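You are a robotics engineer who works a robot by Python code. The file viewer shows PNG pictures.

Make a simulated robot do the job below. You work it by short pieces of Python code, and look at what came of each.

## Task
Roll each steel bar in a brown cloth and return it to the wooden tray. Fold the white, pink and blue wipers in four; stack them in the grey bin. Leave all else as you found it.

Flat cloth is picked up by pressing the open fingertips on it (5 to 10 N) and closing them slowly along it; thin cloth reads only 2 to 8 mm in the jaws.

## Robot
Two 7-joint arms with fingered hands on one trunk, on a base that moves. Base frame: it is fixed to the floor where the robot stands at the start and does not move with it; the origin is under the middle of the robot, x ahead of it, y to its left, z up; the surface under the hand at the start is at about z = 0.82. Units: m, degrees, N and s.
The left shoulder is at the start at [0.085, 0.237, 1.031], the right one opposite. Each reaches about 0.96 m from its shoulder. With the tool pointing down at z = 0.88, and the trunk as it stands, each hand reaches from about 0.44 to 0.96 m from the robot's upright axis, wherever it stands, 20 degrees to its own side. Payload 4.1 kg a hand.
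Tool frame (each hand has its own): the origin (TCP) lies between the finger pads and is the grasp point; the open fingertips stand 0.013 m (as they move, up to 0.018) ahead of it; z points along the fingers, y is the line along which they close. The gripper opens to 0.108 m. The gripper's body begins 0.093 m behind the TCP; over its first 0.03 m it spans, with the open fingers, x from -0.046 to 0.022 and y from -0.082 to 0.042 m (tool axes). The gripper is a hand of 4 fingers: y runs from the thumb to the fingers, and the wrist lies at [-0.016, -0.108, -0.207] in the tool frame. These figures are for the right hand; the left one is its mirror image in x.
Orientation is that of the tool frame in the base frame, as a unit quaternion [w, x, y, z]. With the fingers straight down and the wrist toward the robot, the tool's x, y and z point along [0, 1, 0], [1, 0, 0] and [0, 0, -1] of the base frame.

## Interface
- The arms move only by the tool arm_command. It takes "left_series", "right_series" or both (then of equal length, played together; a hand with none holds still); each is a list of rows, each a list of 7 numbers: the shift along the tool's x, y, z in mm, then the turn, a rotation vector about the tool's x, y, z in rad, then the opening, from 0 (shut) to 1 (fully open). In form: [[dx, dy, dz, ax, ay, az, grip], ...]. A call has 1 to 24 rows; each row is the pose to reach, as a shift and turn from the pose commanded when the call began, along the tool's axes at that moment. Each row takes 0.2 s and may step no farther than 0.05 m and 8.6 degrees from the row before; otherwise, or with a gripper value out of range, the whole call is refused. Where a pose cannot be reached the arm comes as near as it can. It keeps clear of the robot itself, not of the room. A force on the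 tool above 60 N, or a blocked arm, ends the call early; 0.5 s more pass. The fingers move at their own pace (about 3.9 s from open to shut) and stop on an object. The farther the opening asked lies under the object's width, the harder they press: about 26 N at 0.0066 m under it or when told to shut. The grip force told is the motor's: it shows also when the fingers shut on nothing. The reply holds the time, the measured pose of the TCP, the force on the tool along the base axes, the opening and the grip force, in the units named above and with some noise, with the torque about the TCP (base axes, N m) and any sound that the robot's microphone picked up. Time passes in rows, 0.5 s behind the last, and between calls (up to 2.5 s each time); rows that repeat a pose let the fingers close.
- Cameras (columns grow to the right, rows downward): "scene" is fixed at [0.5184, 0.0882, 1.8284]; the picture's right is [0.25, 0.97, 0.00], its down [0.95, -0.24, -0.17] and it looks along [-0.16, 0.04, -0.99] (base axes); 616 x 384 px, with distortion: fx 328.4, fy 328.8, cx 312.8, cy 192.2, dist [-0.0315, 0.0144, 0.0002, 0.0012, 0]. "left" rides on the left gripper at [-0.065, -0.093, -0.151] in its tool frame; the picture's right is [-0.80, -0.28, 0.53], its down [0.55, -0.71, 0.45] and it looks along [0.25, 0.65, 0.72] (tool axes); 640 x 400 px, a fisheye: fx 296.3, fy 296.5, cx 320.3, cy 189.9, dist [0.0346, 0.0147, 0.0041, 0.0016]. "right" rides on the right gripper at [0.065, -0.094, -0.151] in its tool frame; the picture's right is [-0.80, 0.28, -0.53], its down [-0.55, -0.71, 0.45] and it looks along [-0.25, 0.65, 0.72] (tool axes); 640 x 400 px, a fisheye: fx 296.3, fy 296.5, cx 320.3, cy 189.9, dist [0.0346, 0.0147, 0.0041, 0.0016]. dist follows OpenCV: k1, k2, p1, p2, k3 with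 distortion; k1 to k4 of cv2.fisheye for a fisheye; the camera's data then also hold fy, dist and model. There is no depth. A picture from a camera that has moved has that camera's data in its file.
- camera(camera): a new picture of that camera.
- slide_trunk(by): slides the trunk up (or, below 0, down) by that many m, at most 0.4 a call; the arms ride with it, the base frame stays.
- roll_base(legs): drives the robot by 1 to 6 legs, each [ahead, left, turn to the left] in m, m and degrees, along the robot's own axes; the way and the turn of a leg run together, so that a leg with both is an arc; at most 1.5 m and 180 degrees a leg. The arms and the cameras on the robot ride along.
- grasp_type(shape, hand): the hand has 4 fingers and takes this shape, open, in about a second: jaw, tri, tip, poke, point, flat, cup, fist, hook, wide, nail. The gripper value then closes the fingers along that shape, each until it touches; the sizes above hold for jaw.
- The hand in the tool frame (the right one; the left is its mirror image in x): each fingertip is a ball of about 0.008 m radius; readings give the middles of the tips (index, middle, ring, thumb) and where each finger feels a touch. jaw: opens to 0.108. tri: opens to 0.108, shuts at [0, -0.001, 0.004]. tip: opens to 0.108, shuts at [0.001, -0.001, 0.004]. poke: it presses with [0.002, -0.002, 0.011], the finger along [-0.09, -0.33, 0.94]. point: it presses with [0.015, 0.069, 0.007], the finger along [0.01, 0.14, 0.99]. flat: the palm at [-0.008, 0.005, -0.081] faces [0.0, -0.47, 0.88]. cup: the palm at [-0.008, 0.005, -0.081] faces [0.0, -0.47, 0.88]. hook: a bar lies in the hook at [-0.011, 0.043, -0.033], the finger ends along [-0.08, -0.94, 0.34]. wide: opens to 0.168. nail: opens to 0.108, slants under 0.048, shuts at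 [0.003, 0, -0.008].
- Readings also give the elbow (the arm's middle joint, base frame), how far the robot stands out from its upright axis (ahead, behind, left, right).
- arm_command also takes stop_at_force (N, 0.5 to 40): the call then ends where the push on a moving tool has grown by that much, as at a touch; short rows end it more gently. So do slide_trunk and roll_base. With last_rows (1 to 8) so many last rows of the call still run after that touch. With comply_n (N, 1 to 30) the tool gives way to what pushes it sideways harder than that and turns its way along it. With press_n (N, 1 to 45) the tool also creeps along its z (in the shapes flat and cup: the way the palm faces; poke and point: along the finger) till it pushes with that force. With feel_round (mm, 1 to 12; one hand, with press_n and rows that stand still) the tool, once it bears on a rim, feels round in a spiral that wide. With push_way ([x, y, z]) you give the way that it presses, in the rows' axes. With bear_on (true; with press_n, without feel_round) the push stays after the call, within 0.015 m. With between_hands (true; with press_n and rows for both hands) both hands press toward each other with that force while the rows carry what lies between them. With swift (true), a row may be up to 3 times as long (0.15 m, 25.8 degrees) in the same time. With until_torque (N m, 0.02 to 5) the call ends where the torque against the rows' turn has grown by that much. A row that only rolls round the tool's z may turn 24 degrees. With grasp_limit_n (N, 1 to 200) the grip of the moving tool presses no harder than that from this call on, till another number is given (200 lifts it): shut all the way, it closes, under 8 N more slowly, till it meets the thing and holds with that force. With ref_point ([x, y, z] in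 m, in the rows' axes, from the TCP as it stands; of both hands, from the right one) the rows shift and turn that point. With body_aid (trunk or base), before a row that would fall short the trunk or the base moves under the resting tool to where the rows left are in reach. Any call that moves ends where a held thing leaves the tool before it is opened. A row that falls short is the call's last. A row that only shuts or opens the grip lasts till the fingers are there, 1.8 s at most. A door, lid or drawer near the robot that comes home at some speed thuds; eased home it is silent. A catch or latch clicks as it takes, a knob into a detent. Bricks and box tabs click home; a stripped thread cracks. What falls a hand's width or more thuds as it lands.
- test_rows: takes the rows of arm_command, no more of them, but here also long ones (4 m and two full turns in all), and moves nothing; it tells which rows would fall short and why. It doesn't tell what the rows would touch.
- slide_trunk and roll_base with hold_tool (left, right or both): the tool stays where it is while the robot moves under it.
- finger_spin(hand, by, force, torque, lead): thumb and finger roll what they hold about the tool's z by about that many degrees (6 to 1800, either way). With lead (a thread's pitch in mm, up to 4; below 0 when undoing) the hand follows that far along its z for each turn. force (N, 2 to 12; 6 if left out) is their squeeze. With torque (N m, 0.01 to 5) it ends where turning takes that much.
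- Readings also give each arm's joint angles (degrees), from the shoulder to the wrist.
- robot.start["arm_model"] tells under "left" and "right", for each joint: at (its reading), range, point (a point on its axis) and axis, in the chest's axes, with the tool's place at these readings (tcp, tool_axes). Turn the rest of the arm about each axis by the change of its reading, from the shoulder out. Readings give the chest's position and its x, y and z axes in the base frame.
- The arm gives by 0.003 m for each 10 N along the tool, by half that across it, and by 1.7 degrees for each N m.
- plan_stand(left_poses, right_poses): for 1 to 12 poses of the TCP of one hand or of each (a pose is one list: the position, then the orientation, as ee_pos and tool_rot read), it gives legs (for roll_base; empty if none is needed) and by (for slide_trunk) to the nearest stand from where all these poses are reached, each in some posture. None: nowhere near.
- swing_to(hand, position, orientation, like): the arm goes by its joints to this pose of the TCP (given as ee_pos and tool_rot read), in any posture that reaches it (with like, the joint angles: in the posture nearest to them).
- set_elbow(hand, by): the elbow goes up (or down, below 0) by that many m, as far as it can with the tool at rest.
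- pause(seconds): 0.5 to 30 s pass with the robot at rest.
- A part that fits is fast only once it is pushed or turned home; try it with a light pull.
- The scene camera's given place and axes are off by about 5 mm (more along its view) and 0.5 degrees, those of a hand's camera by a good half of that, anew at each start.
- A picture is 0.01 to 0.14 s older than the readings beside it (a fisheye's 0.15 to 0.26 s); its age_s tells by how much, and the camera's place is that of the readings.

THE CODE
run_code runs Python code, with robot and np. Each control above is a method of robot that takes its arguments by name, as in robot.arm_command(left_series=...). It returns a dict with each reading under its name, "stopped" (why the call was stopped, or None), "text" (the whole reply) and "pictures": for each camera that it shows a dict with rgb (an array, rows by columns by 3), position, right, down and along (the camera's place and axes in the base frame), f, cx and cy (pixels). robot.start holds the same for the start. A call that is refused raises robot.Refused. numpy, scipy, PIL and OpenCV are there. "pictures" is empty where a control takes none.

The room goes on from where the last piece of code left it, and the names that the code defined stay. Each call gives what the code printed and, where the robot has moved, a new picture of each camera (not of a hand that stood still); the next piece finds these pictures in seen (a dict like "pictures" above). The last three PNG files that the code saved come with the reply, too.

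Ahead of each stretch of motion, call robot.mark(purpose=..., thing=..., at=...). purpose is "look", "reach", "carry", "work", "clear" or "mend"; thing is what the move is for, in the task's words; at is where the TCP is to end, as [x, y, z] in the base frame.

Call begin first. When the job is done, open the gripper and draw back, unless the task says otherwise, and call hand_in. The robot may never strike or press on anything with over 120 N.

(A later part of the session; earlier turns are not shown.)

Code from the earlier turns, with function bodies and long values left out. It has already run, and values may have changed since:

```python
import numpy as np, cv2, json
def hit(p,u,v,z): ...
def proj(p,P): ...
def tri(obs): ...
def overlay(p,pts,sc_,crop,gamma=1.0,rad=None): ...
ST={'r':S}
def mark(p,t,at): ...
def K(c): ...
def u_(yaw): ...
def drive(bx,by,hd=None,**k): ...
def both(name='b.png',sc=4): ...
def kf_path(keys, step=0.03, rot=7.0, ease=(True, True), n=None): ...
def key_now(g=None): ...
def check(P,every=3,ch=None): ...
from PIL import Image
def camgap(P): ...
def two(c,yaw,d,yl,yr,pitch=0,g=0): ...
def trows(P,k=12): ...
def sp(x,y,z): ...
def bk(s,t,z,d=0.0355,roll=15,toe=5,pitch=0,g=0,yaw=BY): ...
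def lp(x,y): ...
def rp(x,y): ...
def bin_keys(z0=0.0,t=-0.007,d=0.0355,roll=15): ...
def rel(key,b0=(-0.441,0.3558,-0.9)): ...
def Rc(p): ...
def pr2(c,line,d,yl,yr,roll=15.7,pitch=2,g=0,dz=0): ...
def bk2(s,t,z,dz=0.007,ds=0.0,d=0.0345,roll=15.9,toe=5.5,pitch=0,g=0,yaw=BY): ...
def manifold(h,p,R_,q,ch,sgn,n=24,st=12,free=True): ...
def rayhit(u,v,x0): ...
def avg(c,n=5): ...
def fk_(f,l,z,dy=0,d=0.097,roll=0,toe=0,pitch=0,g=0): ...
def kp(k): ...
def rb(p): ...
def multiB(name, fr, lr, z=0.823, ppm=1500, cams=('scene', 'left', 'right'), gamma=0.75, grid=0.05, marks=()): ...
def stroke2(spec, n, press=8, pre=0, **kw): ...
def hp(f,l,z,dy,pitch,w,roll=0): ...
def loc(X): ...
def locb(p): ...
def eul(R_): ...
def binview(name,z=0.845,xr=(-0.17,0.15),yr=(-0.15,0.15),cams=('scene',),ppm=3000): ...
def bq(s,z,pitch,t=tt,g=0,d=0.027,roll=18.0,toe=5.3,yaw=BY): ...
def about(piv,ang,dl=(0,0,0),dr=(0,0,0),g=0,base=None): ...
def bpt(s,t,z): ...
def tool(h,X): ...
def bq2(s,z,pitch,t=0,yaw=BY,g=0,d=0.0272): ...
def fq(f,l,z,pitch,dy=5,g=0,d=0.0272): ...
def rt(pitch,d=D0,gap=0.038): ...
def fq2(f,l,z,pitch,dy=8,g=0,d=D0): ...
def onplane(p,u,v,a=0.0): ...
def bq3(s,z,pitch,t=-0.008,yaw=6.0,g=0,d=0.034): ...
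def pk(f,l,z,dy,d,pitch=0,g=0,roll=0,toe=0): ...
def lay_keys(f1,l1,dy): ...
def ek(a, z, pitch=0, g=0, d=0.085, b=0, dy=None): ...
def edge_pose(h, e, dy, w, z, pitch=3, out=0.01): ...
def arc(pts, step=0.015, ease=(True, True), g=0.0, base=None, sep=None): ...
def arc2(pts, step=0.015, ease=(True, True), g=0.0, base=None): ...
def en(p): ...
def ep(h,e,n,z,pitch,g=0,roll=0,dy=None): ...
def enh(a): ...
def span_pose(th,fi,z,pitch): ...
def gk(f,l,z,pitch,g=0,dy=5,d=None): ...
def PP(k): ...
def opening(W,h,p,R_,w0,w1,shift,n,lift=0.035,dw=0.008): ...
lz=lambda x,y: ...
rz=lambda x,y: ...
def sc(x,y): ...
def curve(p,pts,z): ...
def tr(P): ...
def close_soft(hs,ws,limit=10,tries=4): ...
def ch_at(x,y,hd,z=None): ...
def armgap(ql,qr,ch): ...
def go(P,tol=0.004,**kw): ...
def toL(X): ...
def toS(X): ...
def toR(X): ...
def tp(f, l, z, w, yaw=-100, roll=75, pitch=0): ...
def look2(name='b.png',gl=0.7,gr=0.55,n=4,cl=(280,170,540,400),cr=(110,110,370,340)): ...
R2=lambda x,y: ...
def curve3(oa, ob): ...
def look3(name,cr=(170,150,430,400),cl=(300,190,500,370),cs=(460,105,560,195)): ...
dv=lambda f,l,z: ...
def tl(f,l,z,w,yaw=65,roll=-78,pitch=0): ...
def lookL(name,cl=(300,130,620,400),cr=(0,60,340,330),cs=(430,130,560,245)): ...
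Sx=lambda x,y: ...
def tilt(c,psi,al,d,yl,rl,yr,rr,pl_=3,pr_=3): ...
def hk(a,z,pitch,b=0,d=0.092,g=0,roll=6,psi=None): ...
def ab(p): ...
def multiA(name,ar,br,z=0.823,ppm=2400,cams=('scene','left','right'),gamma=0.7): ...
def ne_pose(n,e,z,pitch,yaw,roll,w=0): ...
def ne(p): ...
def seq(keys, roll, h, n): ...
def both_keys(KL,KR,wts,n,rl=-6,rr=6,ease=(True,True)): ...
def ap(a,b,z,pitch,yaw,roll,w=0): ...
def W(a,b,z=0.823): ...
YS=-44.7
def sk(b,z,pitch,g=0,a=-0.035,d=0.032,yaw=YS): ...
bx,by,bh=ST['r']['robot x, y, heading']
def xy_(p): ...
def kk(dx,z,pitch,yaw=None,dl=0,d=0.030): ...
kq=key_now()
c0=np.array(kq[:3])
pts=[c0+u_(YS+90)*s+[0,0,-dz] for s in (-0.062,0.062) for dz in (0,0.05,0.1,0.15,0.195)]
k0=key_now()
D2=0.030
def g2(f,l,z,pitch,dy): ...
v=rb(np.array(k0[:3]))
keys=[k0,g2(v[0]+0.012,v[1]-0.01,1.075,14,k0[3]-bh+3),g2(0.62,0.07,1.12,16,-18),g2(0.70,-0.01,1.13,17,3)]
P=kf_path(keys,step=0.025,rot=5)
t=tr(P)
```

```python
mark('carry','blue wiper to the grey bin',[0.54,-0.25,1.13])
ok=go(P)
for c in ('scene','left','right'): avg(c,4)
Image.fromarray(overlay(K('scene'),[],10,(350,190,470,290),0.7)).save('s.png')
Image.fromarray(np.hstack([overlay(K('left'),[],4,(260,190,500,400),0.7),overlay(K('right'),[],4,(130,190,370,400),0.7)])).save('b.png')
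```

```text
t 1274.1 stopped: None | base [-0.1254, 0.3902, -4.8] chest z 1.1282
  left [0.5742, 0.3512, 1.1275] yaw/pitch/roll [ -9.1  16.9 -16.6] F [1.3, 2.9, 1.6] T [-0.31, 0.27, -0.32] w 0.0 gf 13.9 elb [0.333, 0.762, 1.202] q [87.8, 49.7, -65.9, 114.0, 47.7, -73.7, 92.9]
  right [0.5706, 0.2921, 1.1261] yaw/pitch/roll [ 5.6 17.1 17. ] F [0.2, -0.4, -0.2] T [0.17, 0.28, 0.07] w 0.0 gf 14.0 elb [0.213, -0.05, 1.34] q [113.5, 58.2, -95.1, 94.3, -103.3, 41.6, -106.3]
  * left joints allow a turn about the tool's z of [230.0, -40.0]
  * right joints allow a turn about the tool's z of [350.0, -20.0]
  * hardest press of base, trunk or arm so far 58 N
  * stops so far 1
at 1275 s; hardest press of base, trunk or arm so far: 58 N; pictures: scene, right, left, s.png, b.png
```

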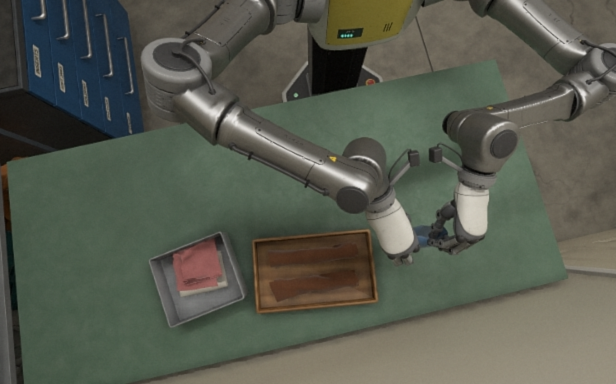

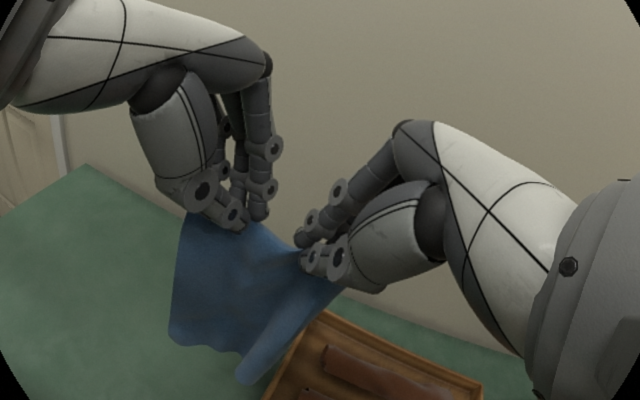

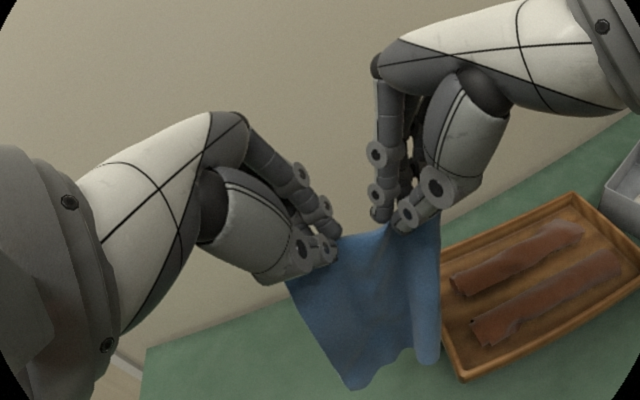

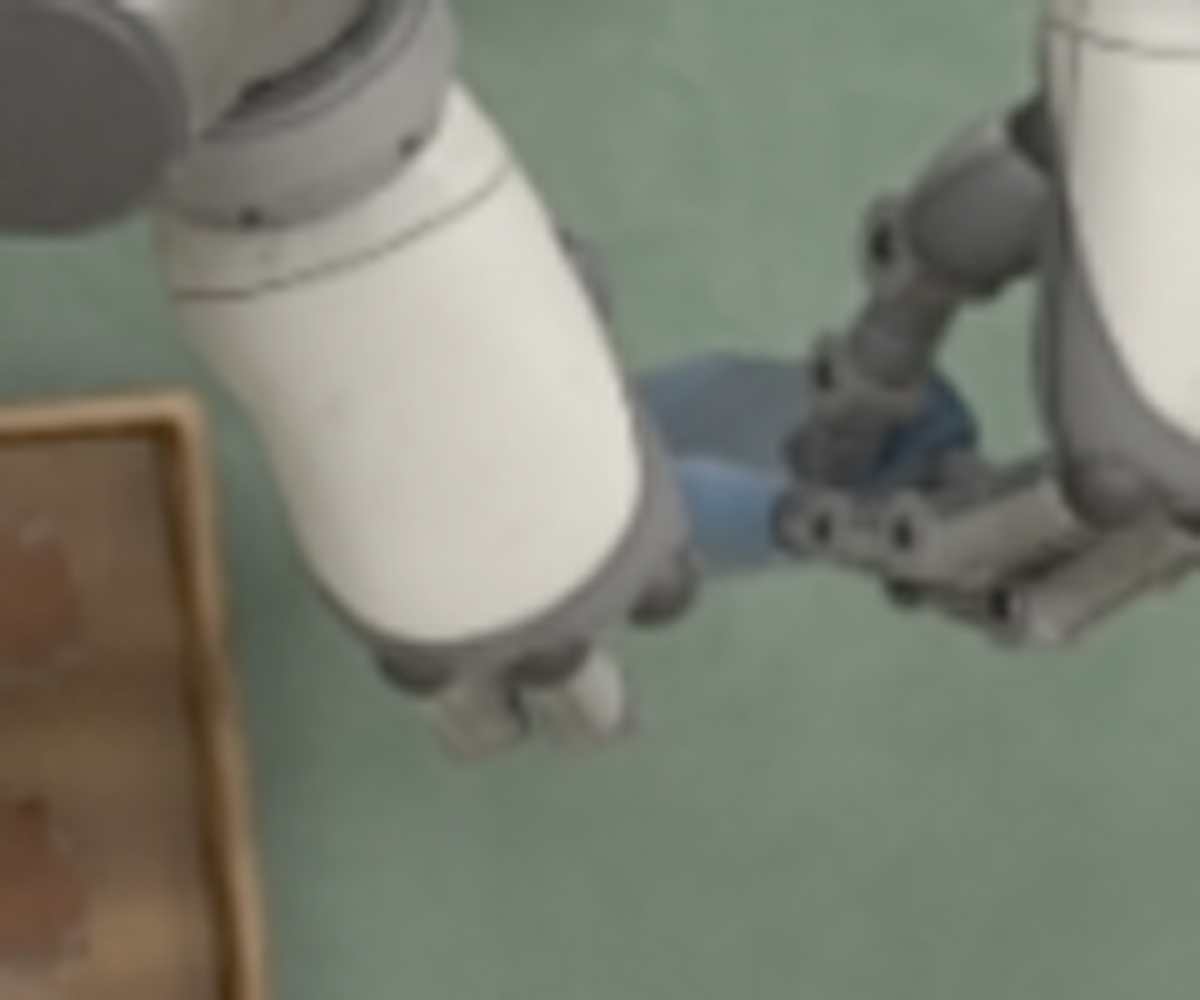

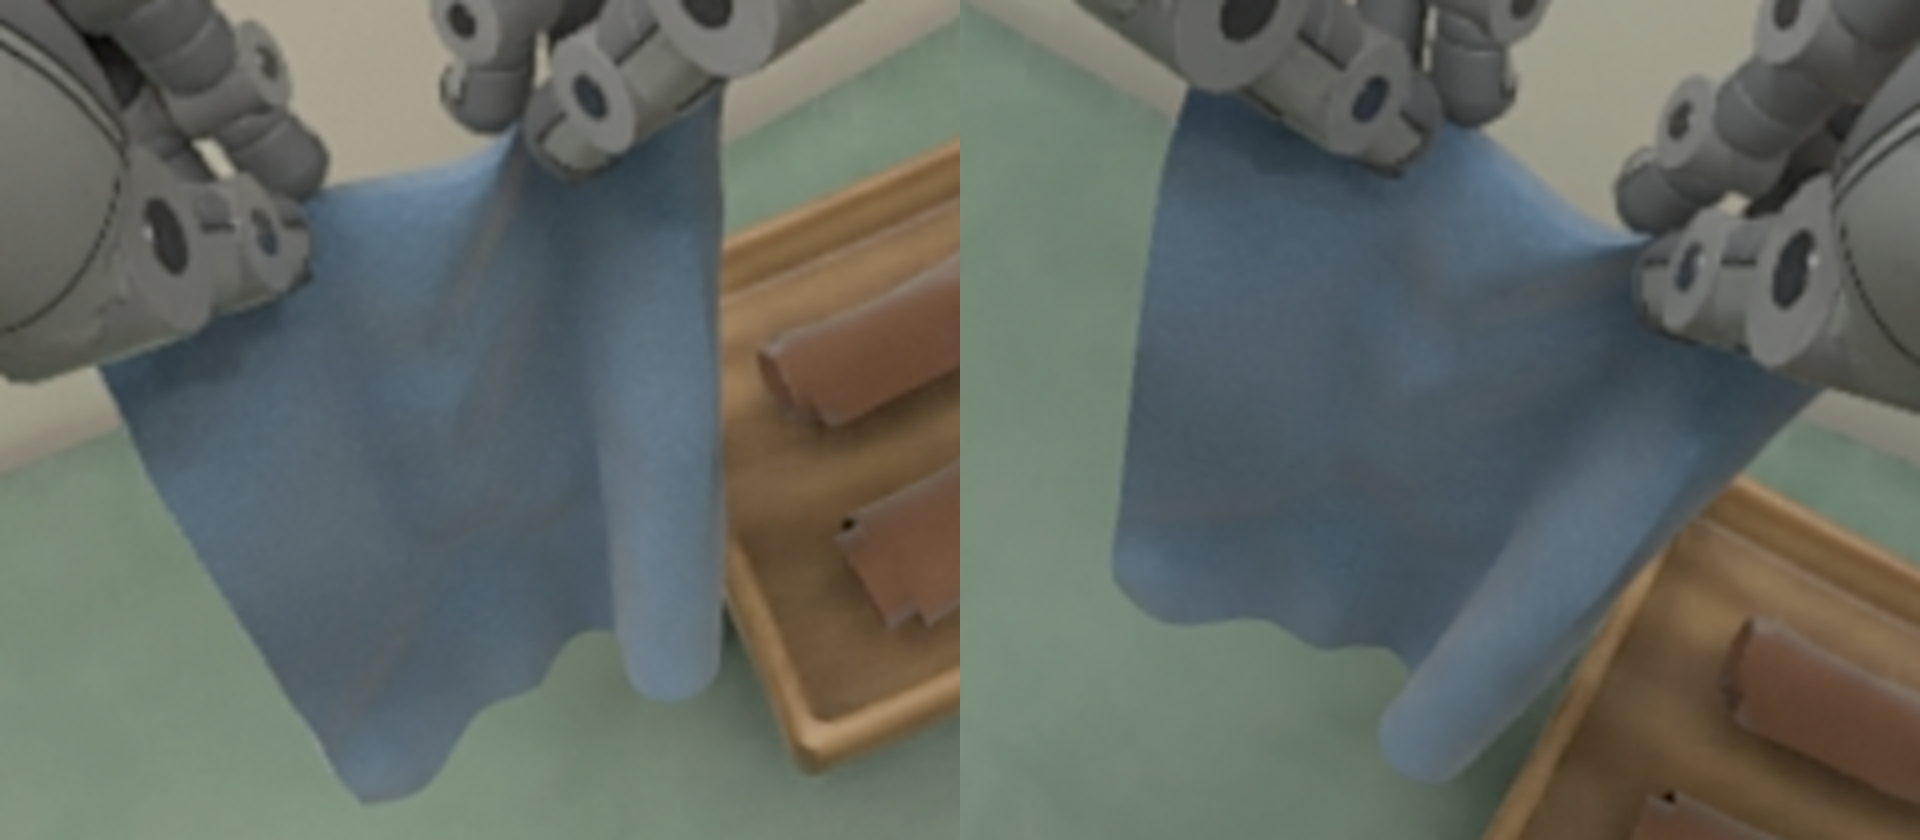

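```python
pl,pr=K('left'),K('right')
def LL(u,v): return (pl,260+u/4-0.4,190+v/4-0.4)
def RR(u,v): return (pr,130+(u-960)/4-0.4,190+v/4-0.4)
print(rb(np.array(key_now()[:3])))
print('corner',rb(tri([LL(365,802),RR(1115,578)])[0]),tri([LL(365,802),RR(1115,578)])[1])
A=[LL(*x) for x in [(365,802),(420,785),(455,740),(490,705),(535,690),(560,650),(600,630)]]
B=[RR(*x) for x in [(1115,578),(1150,615),(1190,625),(1255,620),(1300,640),(1335,650),(1385,645),(1412,668)]]
for o in curve3(A,B): print(o)
A=[LL(*x) for x in [(630,680),(668,700),(705,688),(720,650)]]
B=[RR(*x) for x in [(1382,735),(1395,768),(1425,782),(1460,770),(1500,735)]]
for o in curve3(A,B): print('tube',o)
A=[LL(*x) for x in [(105,375),(150,465),(220,575),(290,690),(345,780)]]
B=[RR(*x) for x in [(1185,95),(1160,190),(1140,300),(1125,450),(1115,570)]]
for o in curve3(A,B): print('left edge',o)
```

```text
[ 0.7  -0.01  1.13]
corner [0.666 0.056 0.952] [0.0012, 0.0012]
([0.688, 0.067, 0.885], np.float64(0.1))
([0.658, 0.038, 0.972], np.float64(0.0))
([0.687, 0.032, 0.915], np.float64(0.0))
([0.673, 0.016, 0.968], np.float64(0.4))
([0.639, 0.004, 1.054], np.float64(0.1))
([0.702, -0.005, 0.912], np.float64(0.0))
([0.662, -0.013, 1.014], np.float64(0.0))
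tube ([0.689, -0.021, 0.9], np.float64(3.6))
tube ([0.677, -0.028, 0.906], np.float64(0.0))
tube ([0.674, -0.039, 0.911], np.float64(0.5))
tube ([0.678, -0.046, 0.925], np.float64(0.0))
left edge ([0.684, 0.047, 1.123], np.float64(3.3))
left edge ([0.68, 0.048, 1.103], np.float64(0.1))
left edge ([0.673, 0.048, 1.073], np.float64(0.1))
left edge ([0.673, 0.053, 1.017], np.float64(0.2))
left edge ([0.673, 0.059, 0.951], np.float64(0.1))
at 1275 s; hardest press of base, trunk or arm so far: 58 N; pictures: none, as the robot has not moved
```

```python
r=drive(-0.205,-0.26,3.0)
bx,by,bh=ST['r']['robot x, y, heading']
for c in ('scene','left','right'): avg(c,4)
u0,v0=proj(K('scene'),[np.array(key_now()[:3])])[0].astype(int)
Image.fromarray(overlay(K('scene'),[],9,(u0-60,v0-55,u0+100,v0+75),0.7)).save('s.png')
Image.fromarray(np.hstack([overlay(K('left'),[],4,(260,190,500,400),0.7),overlay(K('right'),[],4,(130,190,370,400),0.7)])).save('b.png')
print(locb(np.array(key_now()[:3])))
```

```text
t 1279.2 stopped: None | base [-0.2042, -0.2616, 3.9] chest z 1.1275
  left [0.5002, -0.1971, 1.1277] yaw/pitch/roll [ -0.7  16.9 -16.6] F [-1.0, 2.8, 1.4] T [-0.36, 0.05, -0.25] w 0.0 gf 13.7 elb [0.2, 0.174, 1.207] q [88.7, 50.1, -67.0, 114.0, 48.0, -73.0, 93.4]
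  right [0.5053, -0.2561, 1.1259] yaw/pitch/roll [14.1 17.  17. ] F [-1.7, 1.1, -1.9] T [-0.17, -0.11, -0.2] w 0.0 gf 14.0 elb [0.2, -0.645, 1.343] q [114.3, 58.1, -96.3, 94.2, -102.8, 40.9, -106.2]
  * hardest press of base, trunk or arm so far 58 N
  * stops so far 1
[-0.031  0.021  1.127]
at 1280 s; hardest press of base, trunk or arm so far: 58 N; pictures: scene, right, left, s.png, b.png
```

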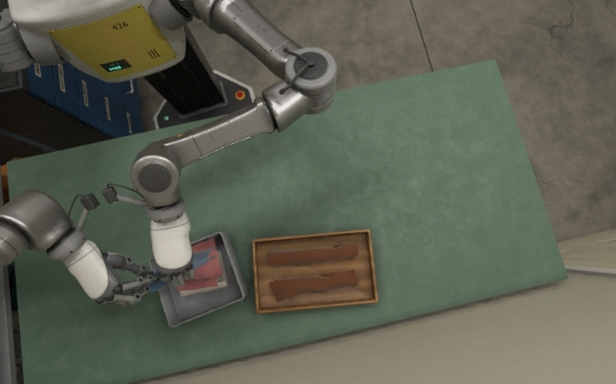

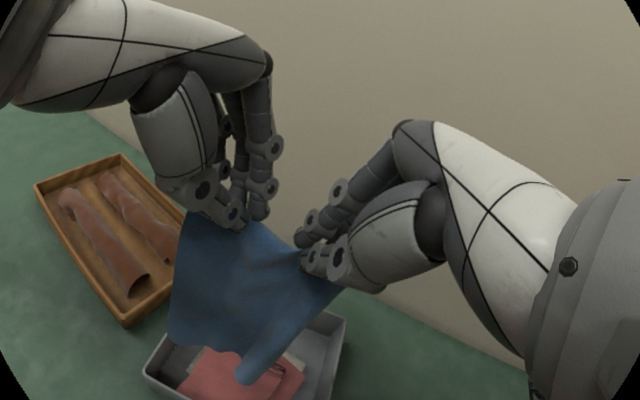

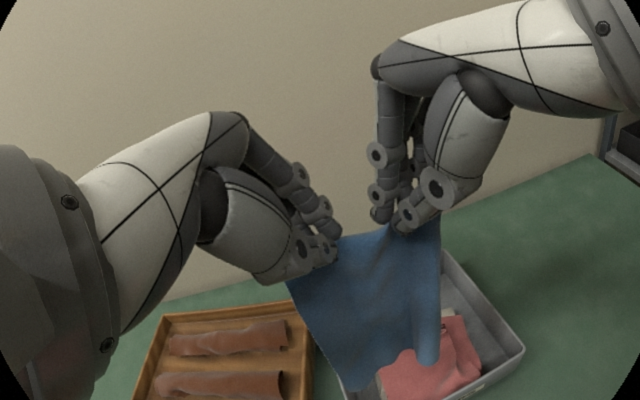

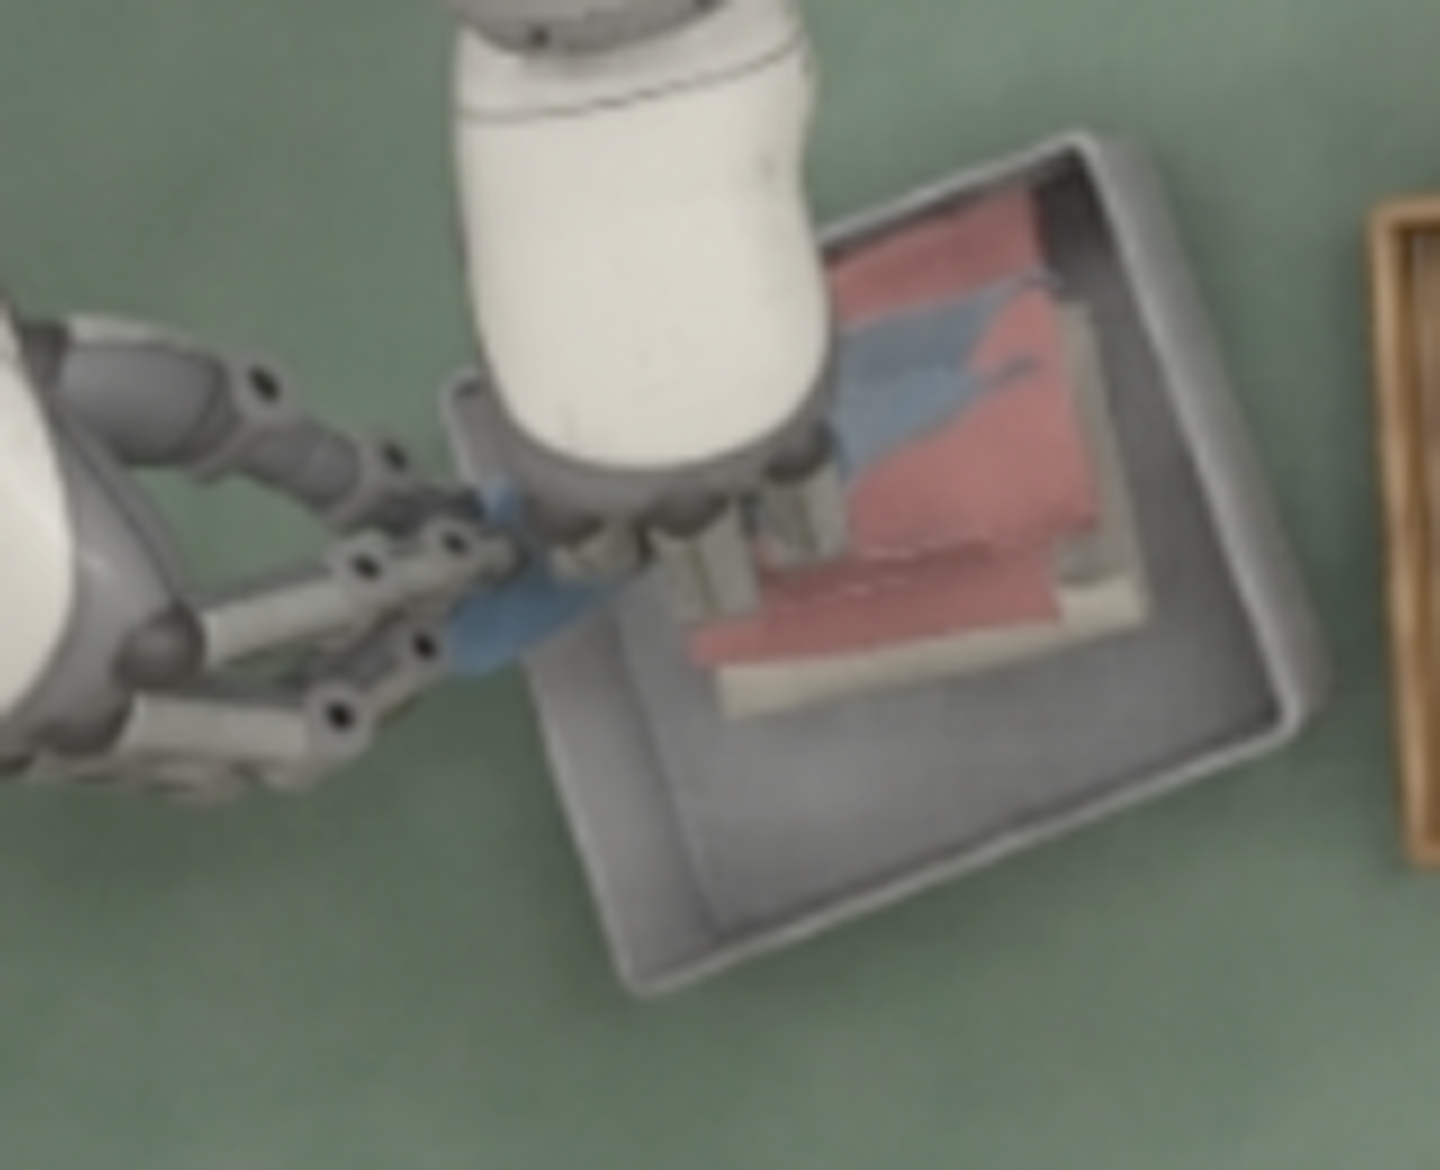

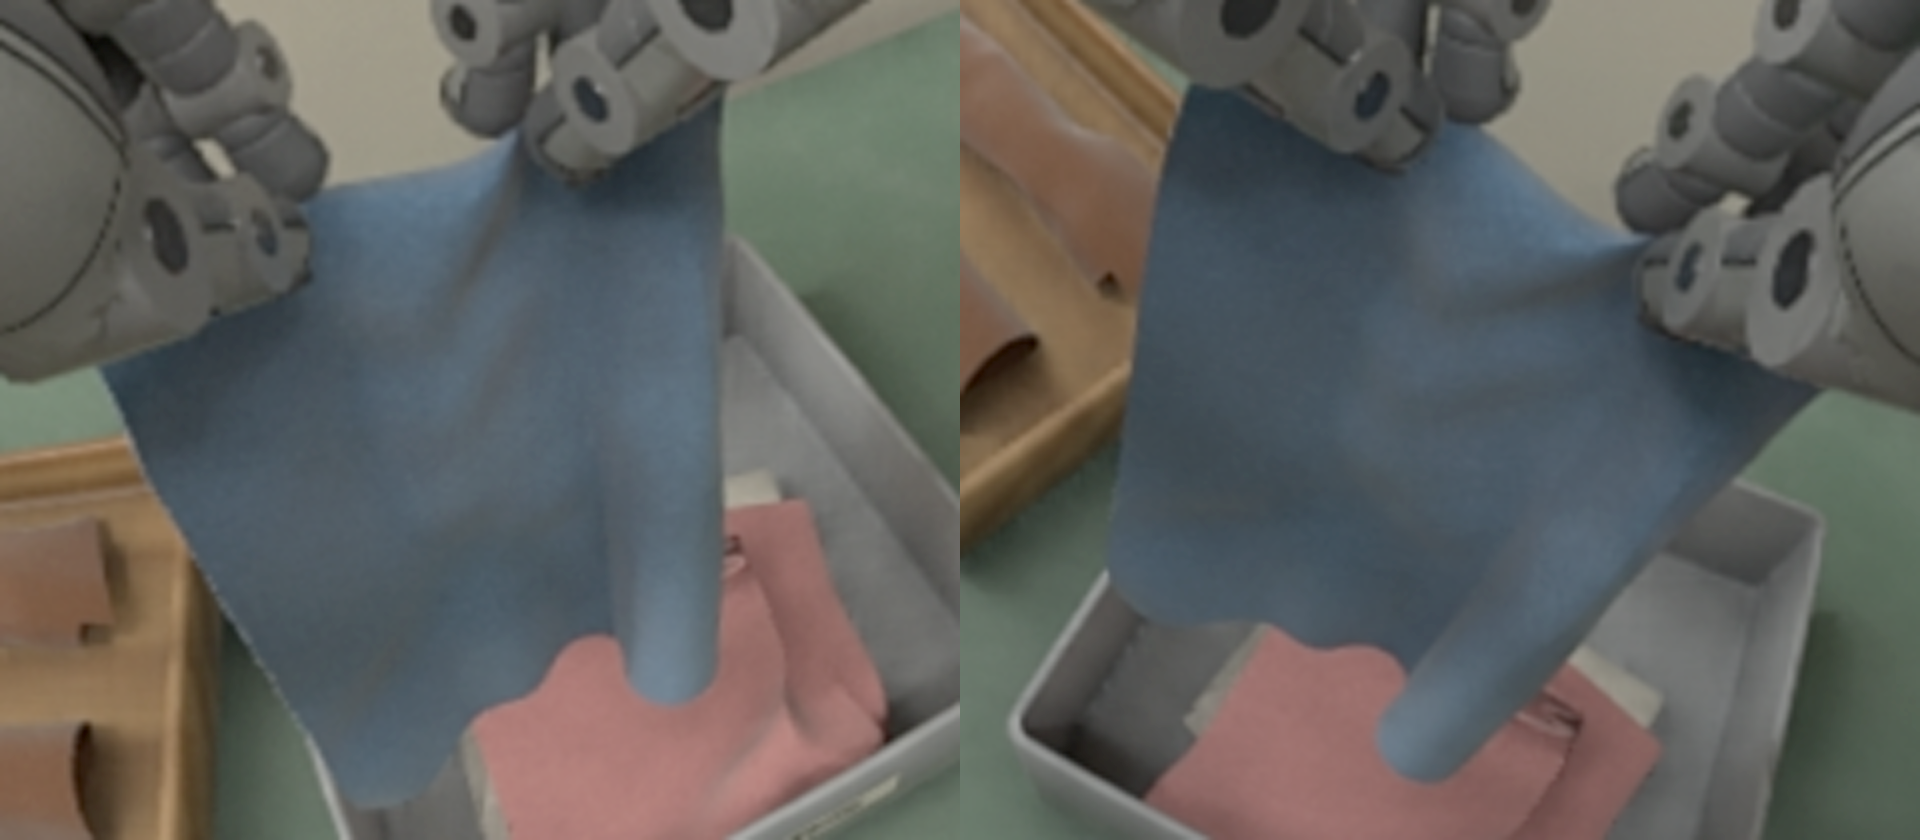

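```python
ps=K('scene'); pl,pr=K('left'),K('right')
def SS(u,v): return (ps,u0-60+u/9-0.45,v0-55+v/9-0.45)
for z in (0.95,0.93,0.91): print(z,[locb(hit(*SS(*x),z)) for x in [(1058,290),(1035,365),(960,368)]])
X,e=tri([SS(1058,290),LL(360,806),RR(1112,578)]); print('front corner',locb(X),e)
X,e=tri([SS(1058,290),LL(360,806)]); print('front corner',locb(X),e)
X,e=tri([SS(1058,290),RR(1112,578)]); print('front corner',locb(X),e)
X,e=tri([LL(668,705),RR(1422,782)]); print('tube',locb(X),e)
binview('v.png',0.843)
```

```text
0.95 [array([-0.048,  0.1  ,  0.95 ]), array([-0.031,  0.087,  0.95 ]), array([-0.038,  0.066,  0.95 ])]
0.93 [array([-0.05 ,  0.095,  0.93 ]), array([-0.032,  0.081,  0.93 ]), array([-0.04,  0.06,  0.93])]
0.91 [array([-0.052,  0.09 ,  0.91 ]), array([-0.033,  0.076,  0.91 ]), array([-0.041,  0.054,  0.91 ])]
front corner [-0.052  0.095  0.927] [0.0017, 0.0017, 0.0014]
front corner [-0.052  0.094  0.924] [0.0013, 0.0013]
front corner [-0.051  0.095  0.929] [0.0011, 0.0011]
tube [-0.011 -0.01   0.755] [0.0009, 0.0009]
at 1280 s; hardest press of base, trunk or arm so far: 58 N; pictures: v.png
```

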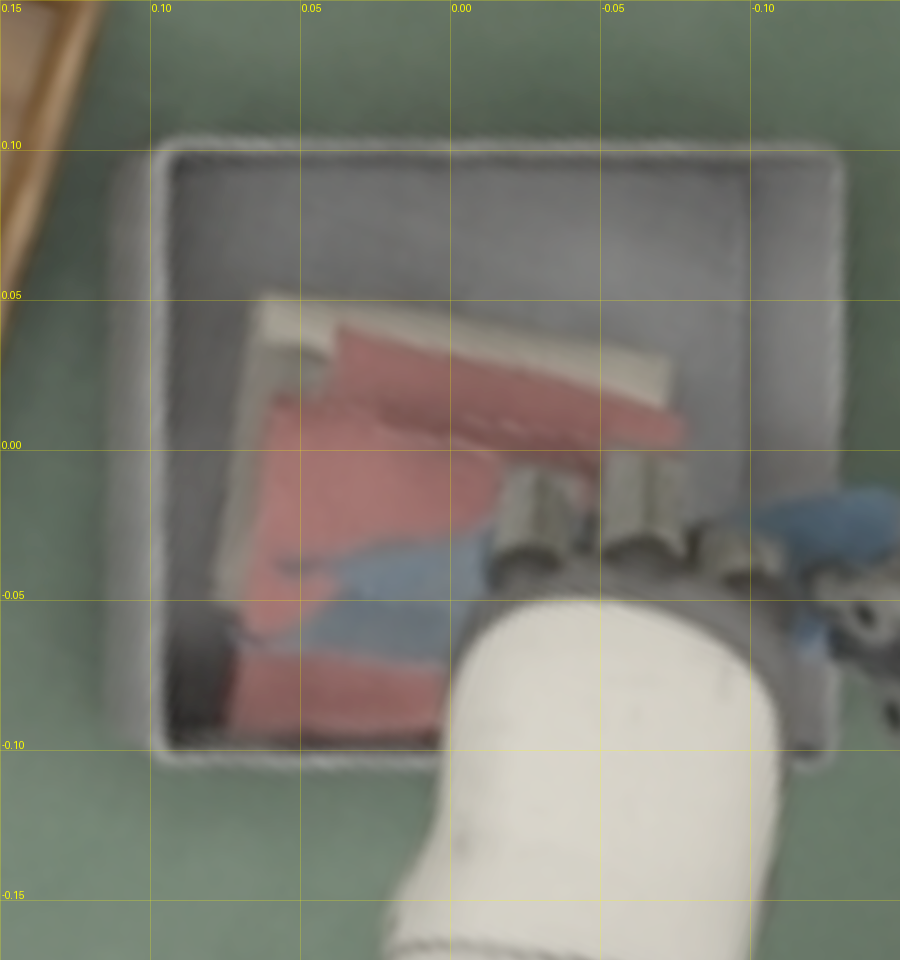

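```python
YB=2.0
def bb(s,z,pitch,g=0,dt=0,d=0.030,yaw=None): return bk(s,-0.017-0.103*s+dt,z,d,*rt(max(pitch,-10),d),pitch,g,YB if yaw is None else yaw)
keys=[key_now(),bb(0.025,1.115,16),bb(0.064,1.088,15),bb(0.068,1.058,13)]
P=kf_path(keys,step=0.018,rot=5)
t=tr(P); print(len(P['left']),t,camgap(P))
full=kf_path(keys+[bb(0.03,1.02,11),bb(-0.01,0.985,9),bb(-0.05,0.958,7),bb(-0.095,0.95,5),bb(-0.10,0.925,0),bb(-0.078,0.923,-8),bb(-0.046,0.908,-16),bb(-0.01,0.88,-22)],step=0.02)
check(full); print(camgap(full))
def look(z=0.843):
    for c in ('scene','left','right'): avg(c,3)
    Image.fromarray(overlay(K('scene'),[],9,(120,205,270,335),0.7)).save('s.png')
    Image.fromarray(np.hstack([overlay(K('left'),[],3,(230,150,550,400),0.7),overlay(K('right'),[],3,(90,150,410,400),0.7)])).save('b.png')
    binview('v.png',z,cams=('scene','left','right'),ppm=2100)
if t.startswith('every'):
    mark('carry','blue wiper into the grey bin',bb(0.068,1.058,13)[:3])
    ok=go(P); look()
```

```text
11 every row is in reach
left fingertips at the last pose, as now bent (base frame): [[0.612, -0.238, 1.059], [0.616, -0.22, 1.053], [0.611, -0.201, 1.052], [0.601, -0.23, 1.056]]
right fingertips at the last pose, as now bent (base frame): [[0.614, -0.275, 1.058], [0.618, -0.295, 1.055], [0.62, -0.313, 1.054], [0.603, -0.286, 1.054]] 0.037248298936381416
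left err 0.0000 margin [(34, 3), (45, 7), (46, 7), (46, 3), (38, 3), (29, 3), (29, 3), (40, 5), (49, 5), (49, 5)] clear 0.134 [ 81.  30. -72.  76.  83. -66.  56.]
right err 0.0000 margin [(30, 7), (28, 7), (27, 7), (27, 7), (29, 7), (31, 7), (33, 7), (33, 6), (21, 6), (21, 6)] clear 0.134 [  83.   41.  -82.   60.  -77.   60. -151.]
0.0359523426387031
t 1283.5 stopped: None | base [-0.2042, -0.2615, 3.9] chest z 1.1276
  left [0.6057, -0.2278, 1.0585] yaw/pitch/roll [ -5.   13.1 -16.6] F [0.7, 2.8, 1.6] T [-0.41, 0.18, -0.36] w 0.0 gf 13.7 elb [0.235, 0.109, 1.169] q [86.6, 38.0, -70.4, 88.2, 51.4, -57.9, 78.0]
  right [0.6087, -0.2875, 1.0584] yaw/pitch/roll [ 8.9 13.5 16.7] F [1.4, 0.4, -0.4] T [0.12, 0.33, 0.09] w 0.0 gf 13.5 elb [0.242, -0.619, 1.284] q [104.1, 51.1, -97.1, 73.6, -94.5, 35.9, -122.0]
  * left joints allow a turn about the tool's z of [90.0, -40.0]
  * right joints allow a turn about the tool's z of [100.0, -20.0]
  * hardest press of base, trunk or arm so far 58 N
  * stops so far 1
at 1284 s; hardest press of base, trunk or arm so far: 58 N; pictures: scene, right, left, s.png, b.png, v.png
```

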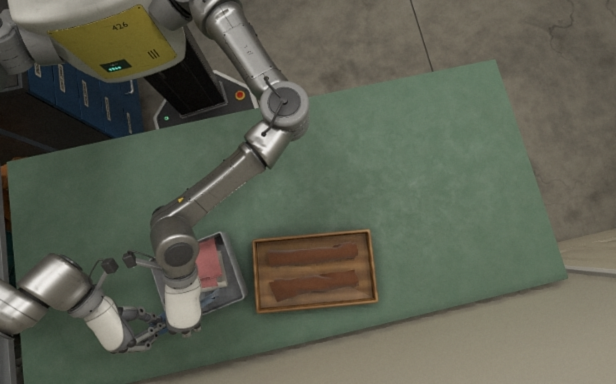

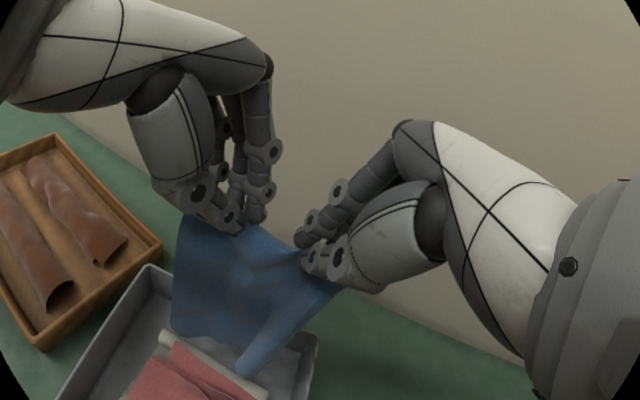

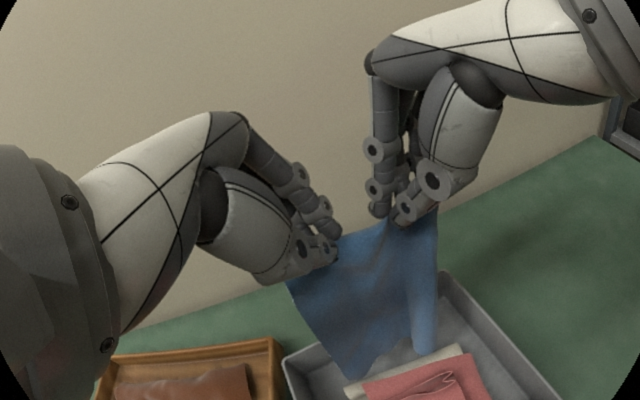

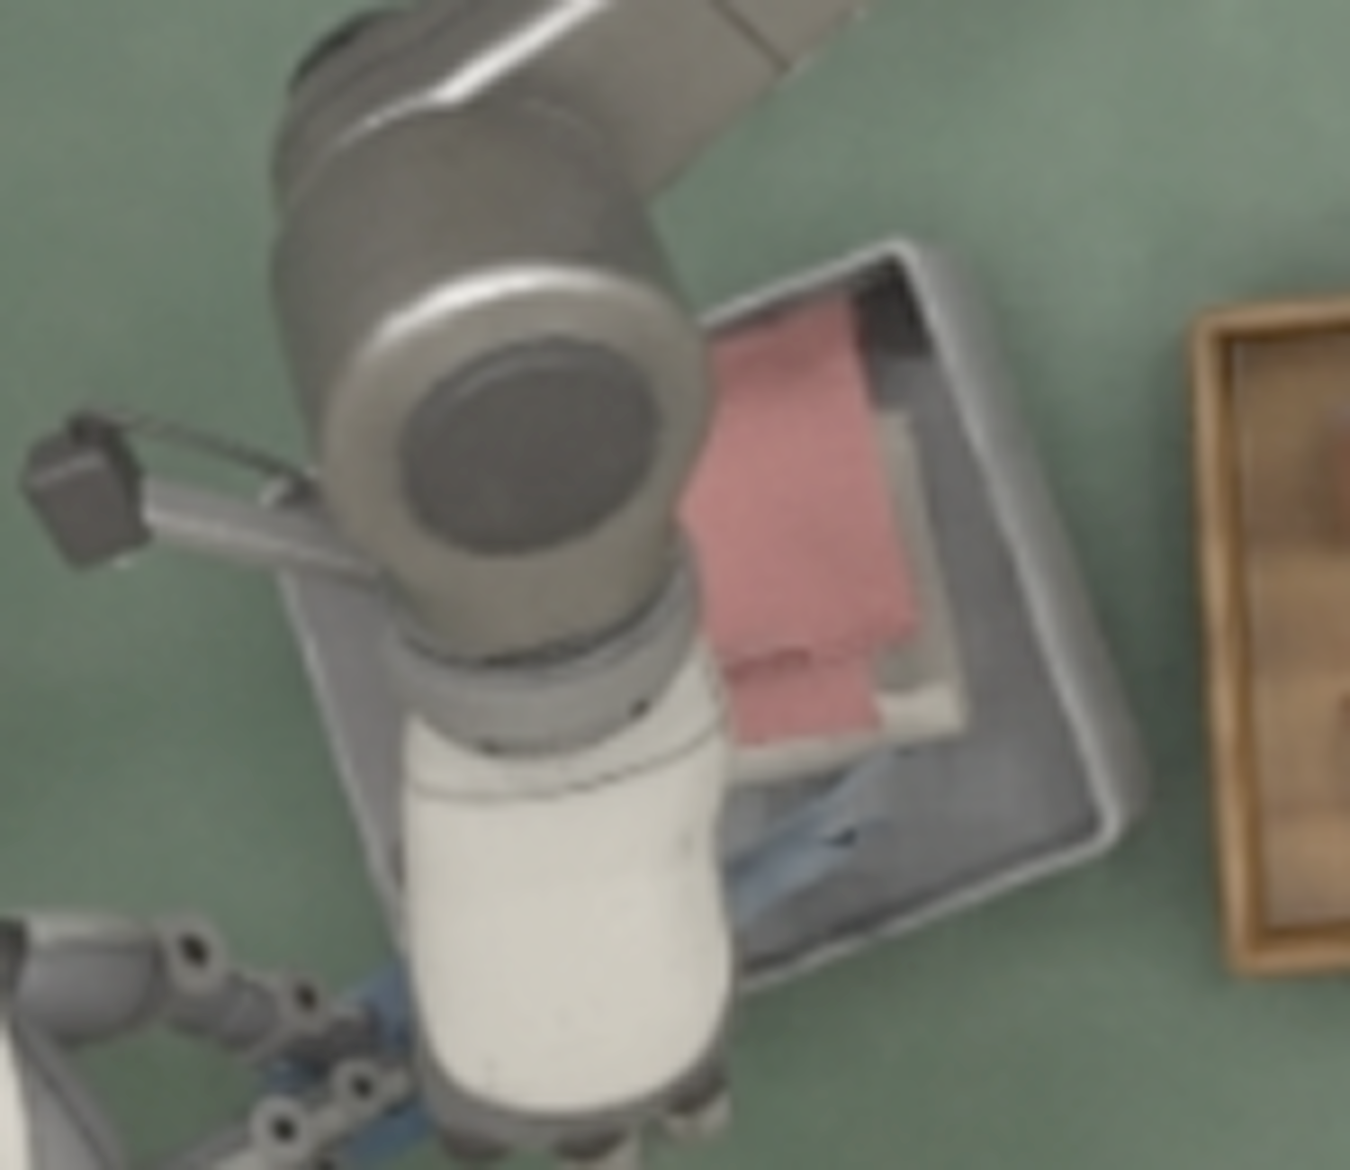

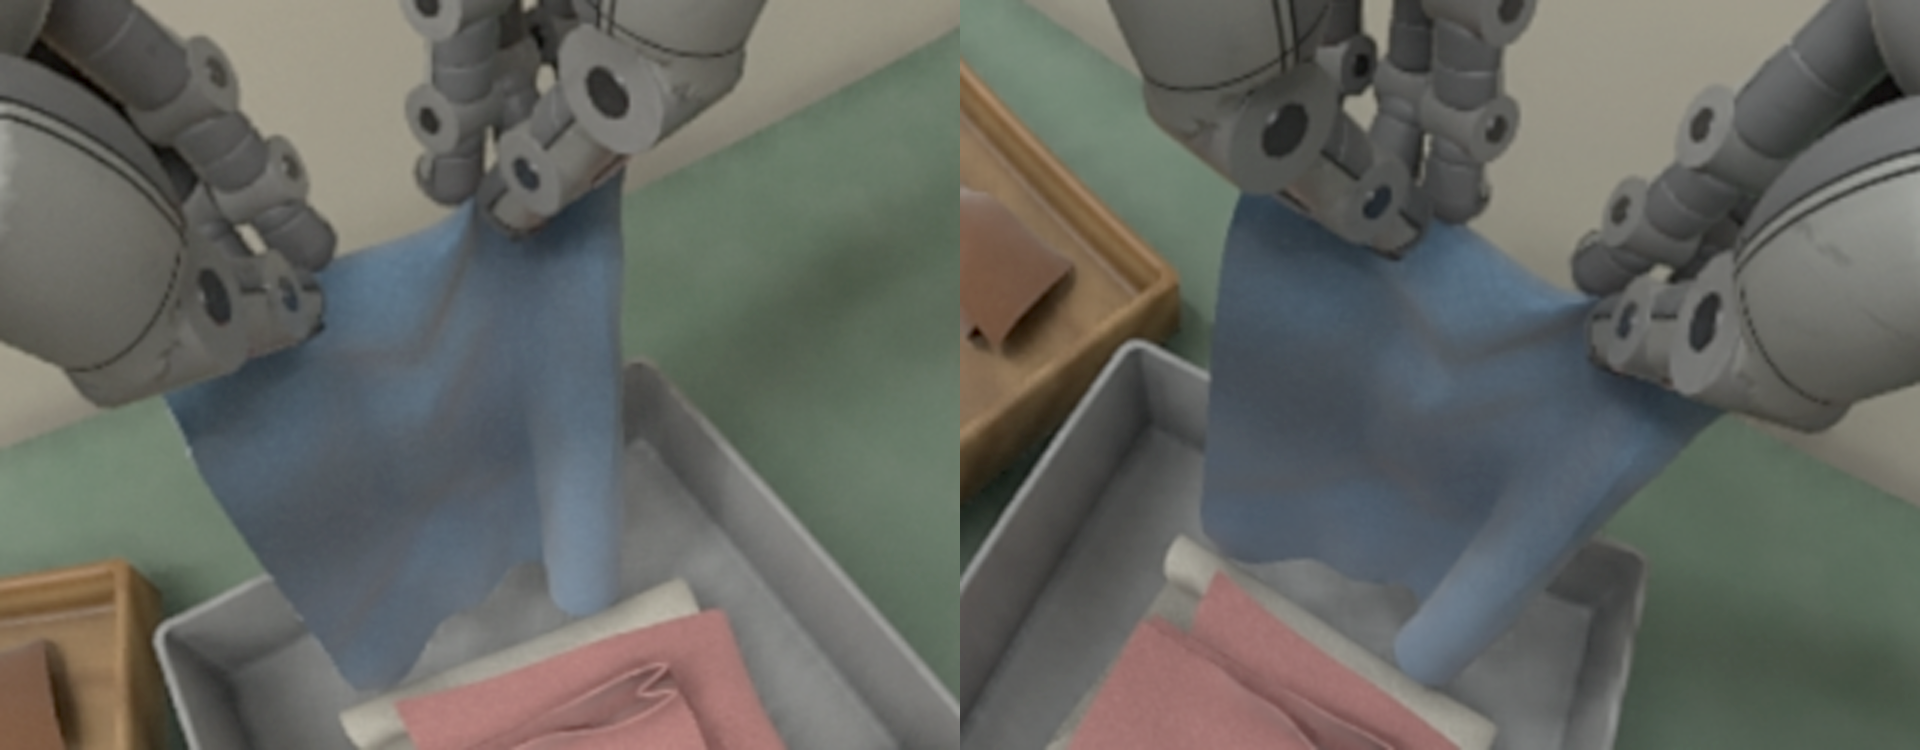

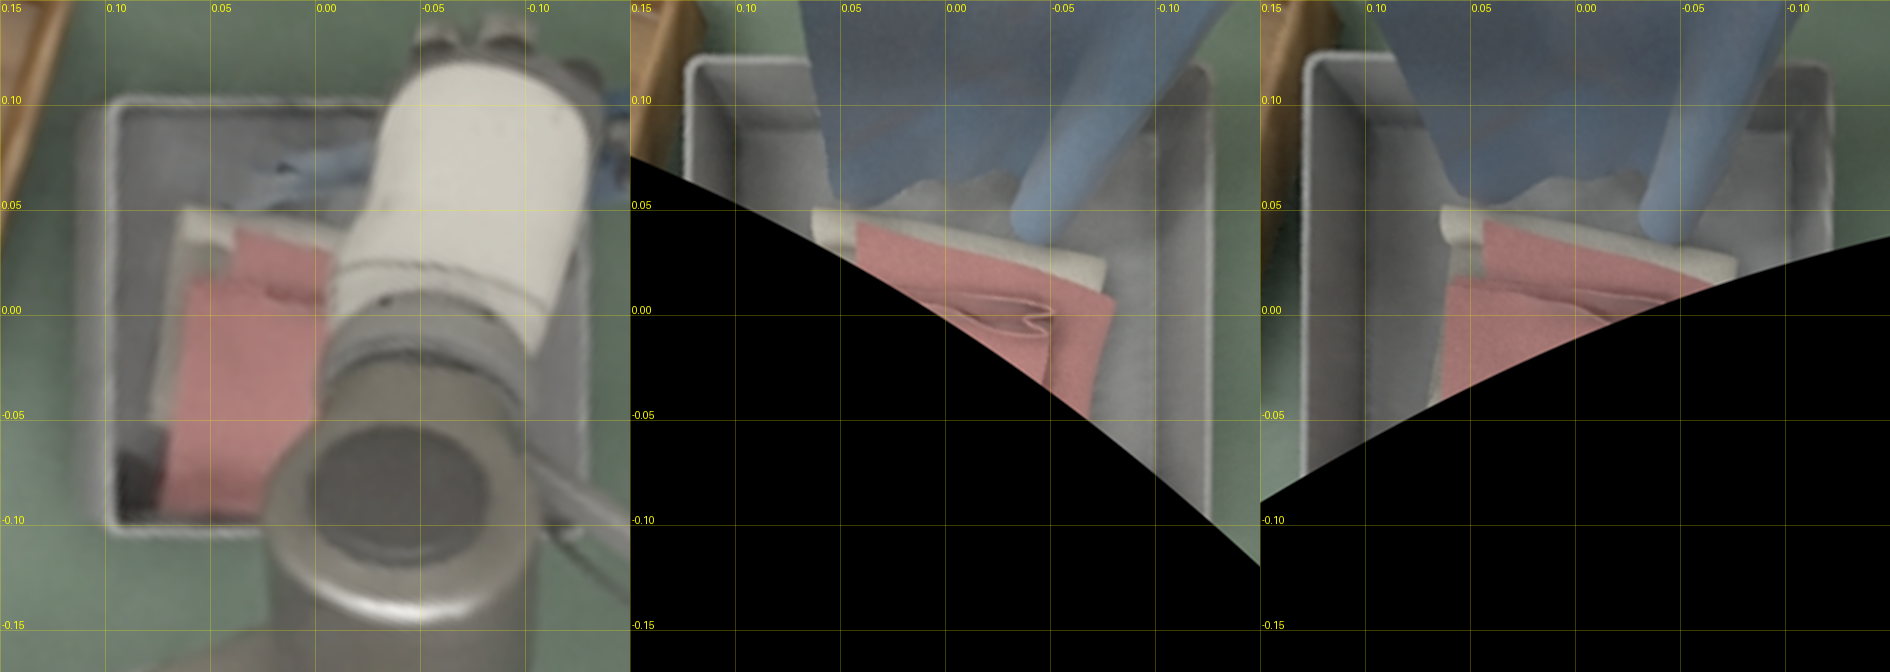

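```python
keys=[key_now(),bb(0.076,1.045,12.5),bb(0.072,1.032,12),bb(0.048,1.028,11.5),bb(0.025,1.016,11)]
P=kf_path(keys,step=0.010,rot=5)
t=tr(P); print(len(P['left']),t,camgap(P))
if t.startswith('every'):
    mark('work','blue wiper: lay its first half on the stack',bb(-0.09,0.95,5)[:3])
    ok=go(P); look()
```

```text
10 every row is in reach
left fingertips at the last pose, as now bent (base frame): [[0.569, -0.24, 1.017], [0.573, -0.222, 1.011], [0.568, -0.203, 1.01], [0.557, -0.231, 1.014]]
right fingertips at the last pose, as now bent (base frame): [[0.57, -0.276, 1.015], [0.575, -0.297, 1.012], [0.577, -0.314, 1.011], [0.56, -0.287, 1.012]] 0.03802561725481614
t 1286.5 stopped: None | base [-0.2042, -0.2615, 3.9] chest z 1.1277
  left [0.5623, -0.2291, 1.0163] yaw/pitch/roll [ -4.9  10.9 -16.2] F [0.9, 1.6, 1.5] T [-0.28, 0.19, -0.23] w 0.0 gf 13.7 elb [0.227, 0.132, 1.148] q [82.7, 40.5, -71.7, 97.8, 47.2, -60.5, 83.9]
  right [0.5656, -0.2895, 1.0167] yaw/pitch/roll [ 8.6 10.9 16.4] F [-0.2, 1.1, -0.5] T [0.05, 0.07, 0.04] w 0.0 gf 13.7 elb [0.236, -0.634, 1.284] q [103.9, 53.4, -99.1, 83.4, -101.9, 36.2, -111.5]
  * left joints allow a turn about the tool's z of [40.0, -40.0]
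  * right joints allow a turn about the tool's z of [130.0, -30.0]
  * hardest press of base, trunk or arm so far 58 N
  * stops so far 1
at 1287 s; hardest press of base, trunk or arm so far: 58 N; pictures: scene, right, left, s.png, b.png, v.png
```

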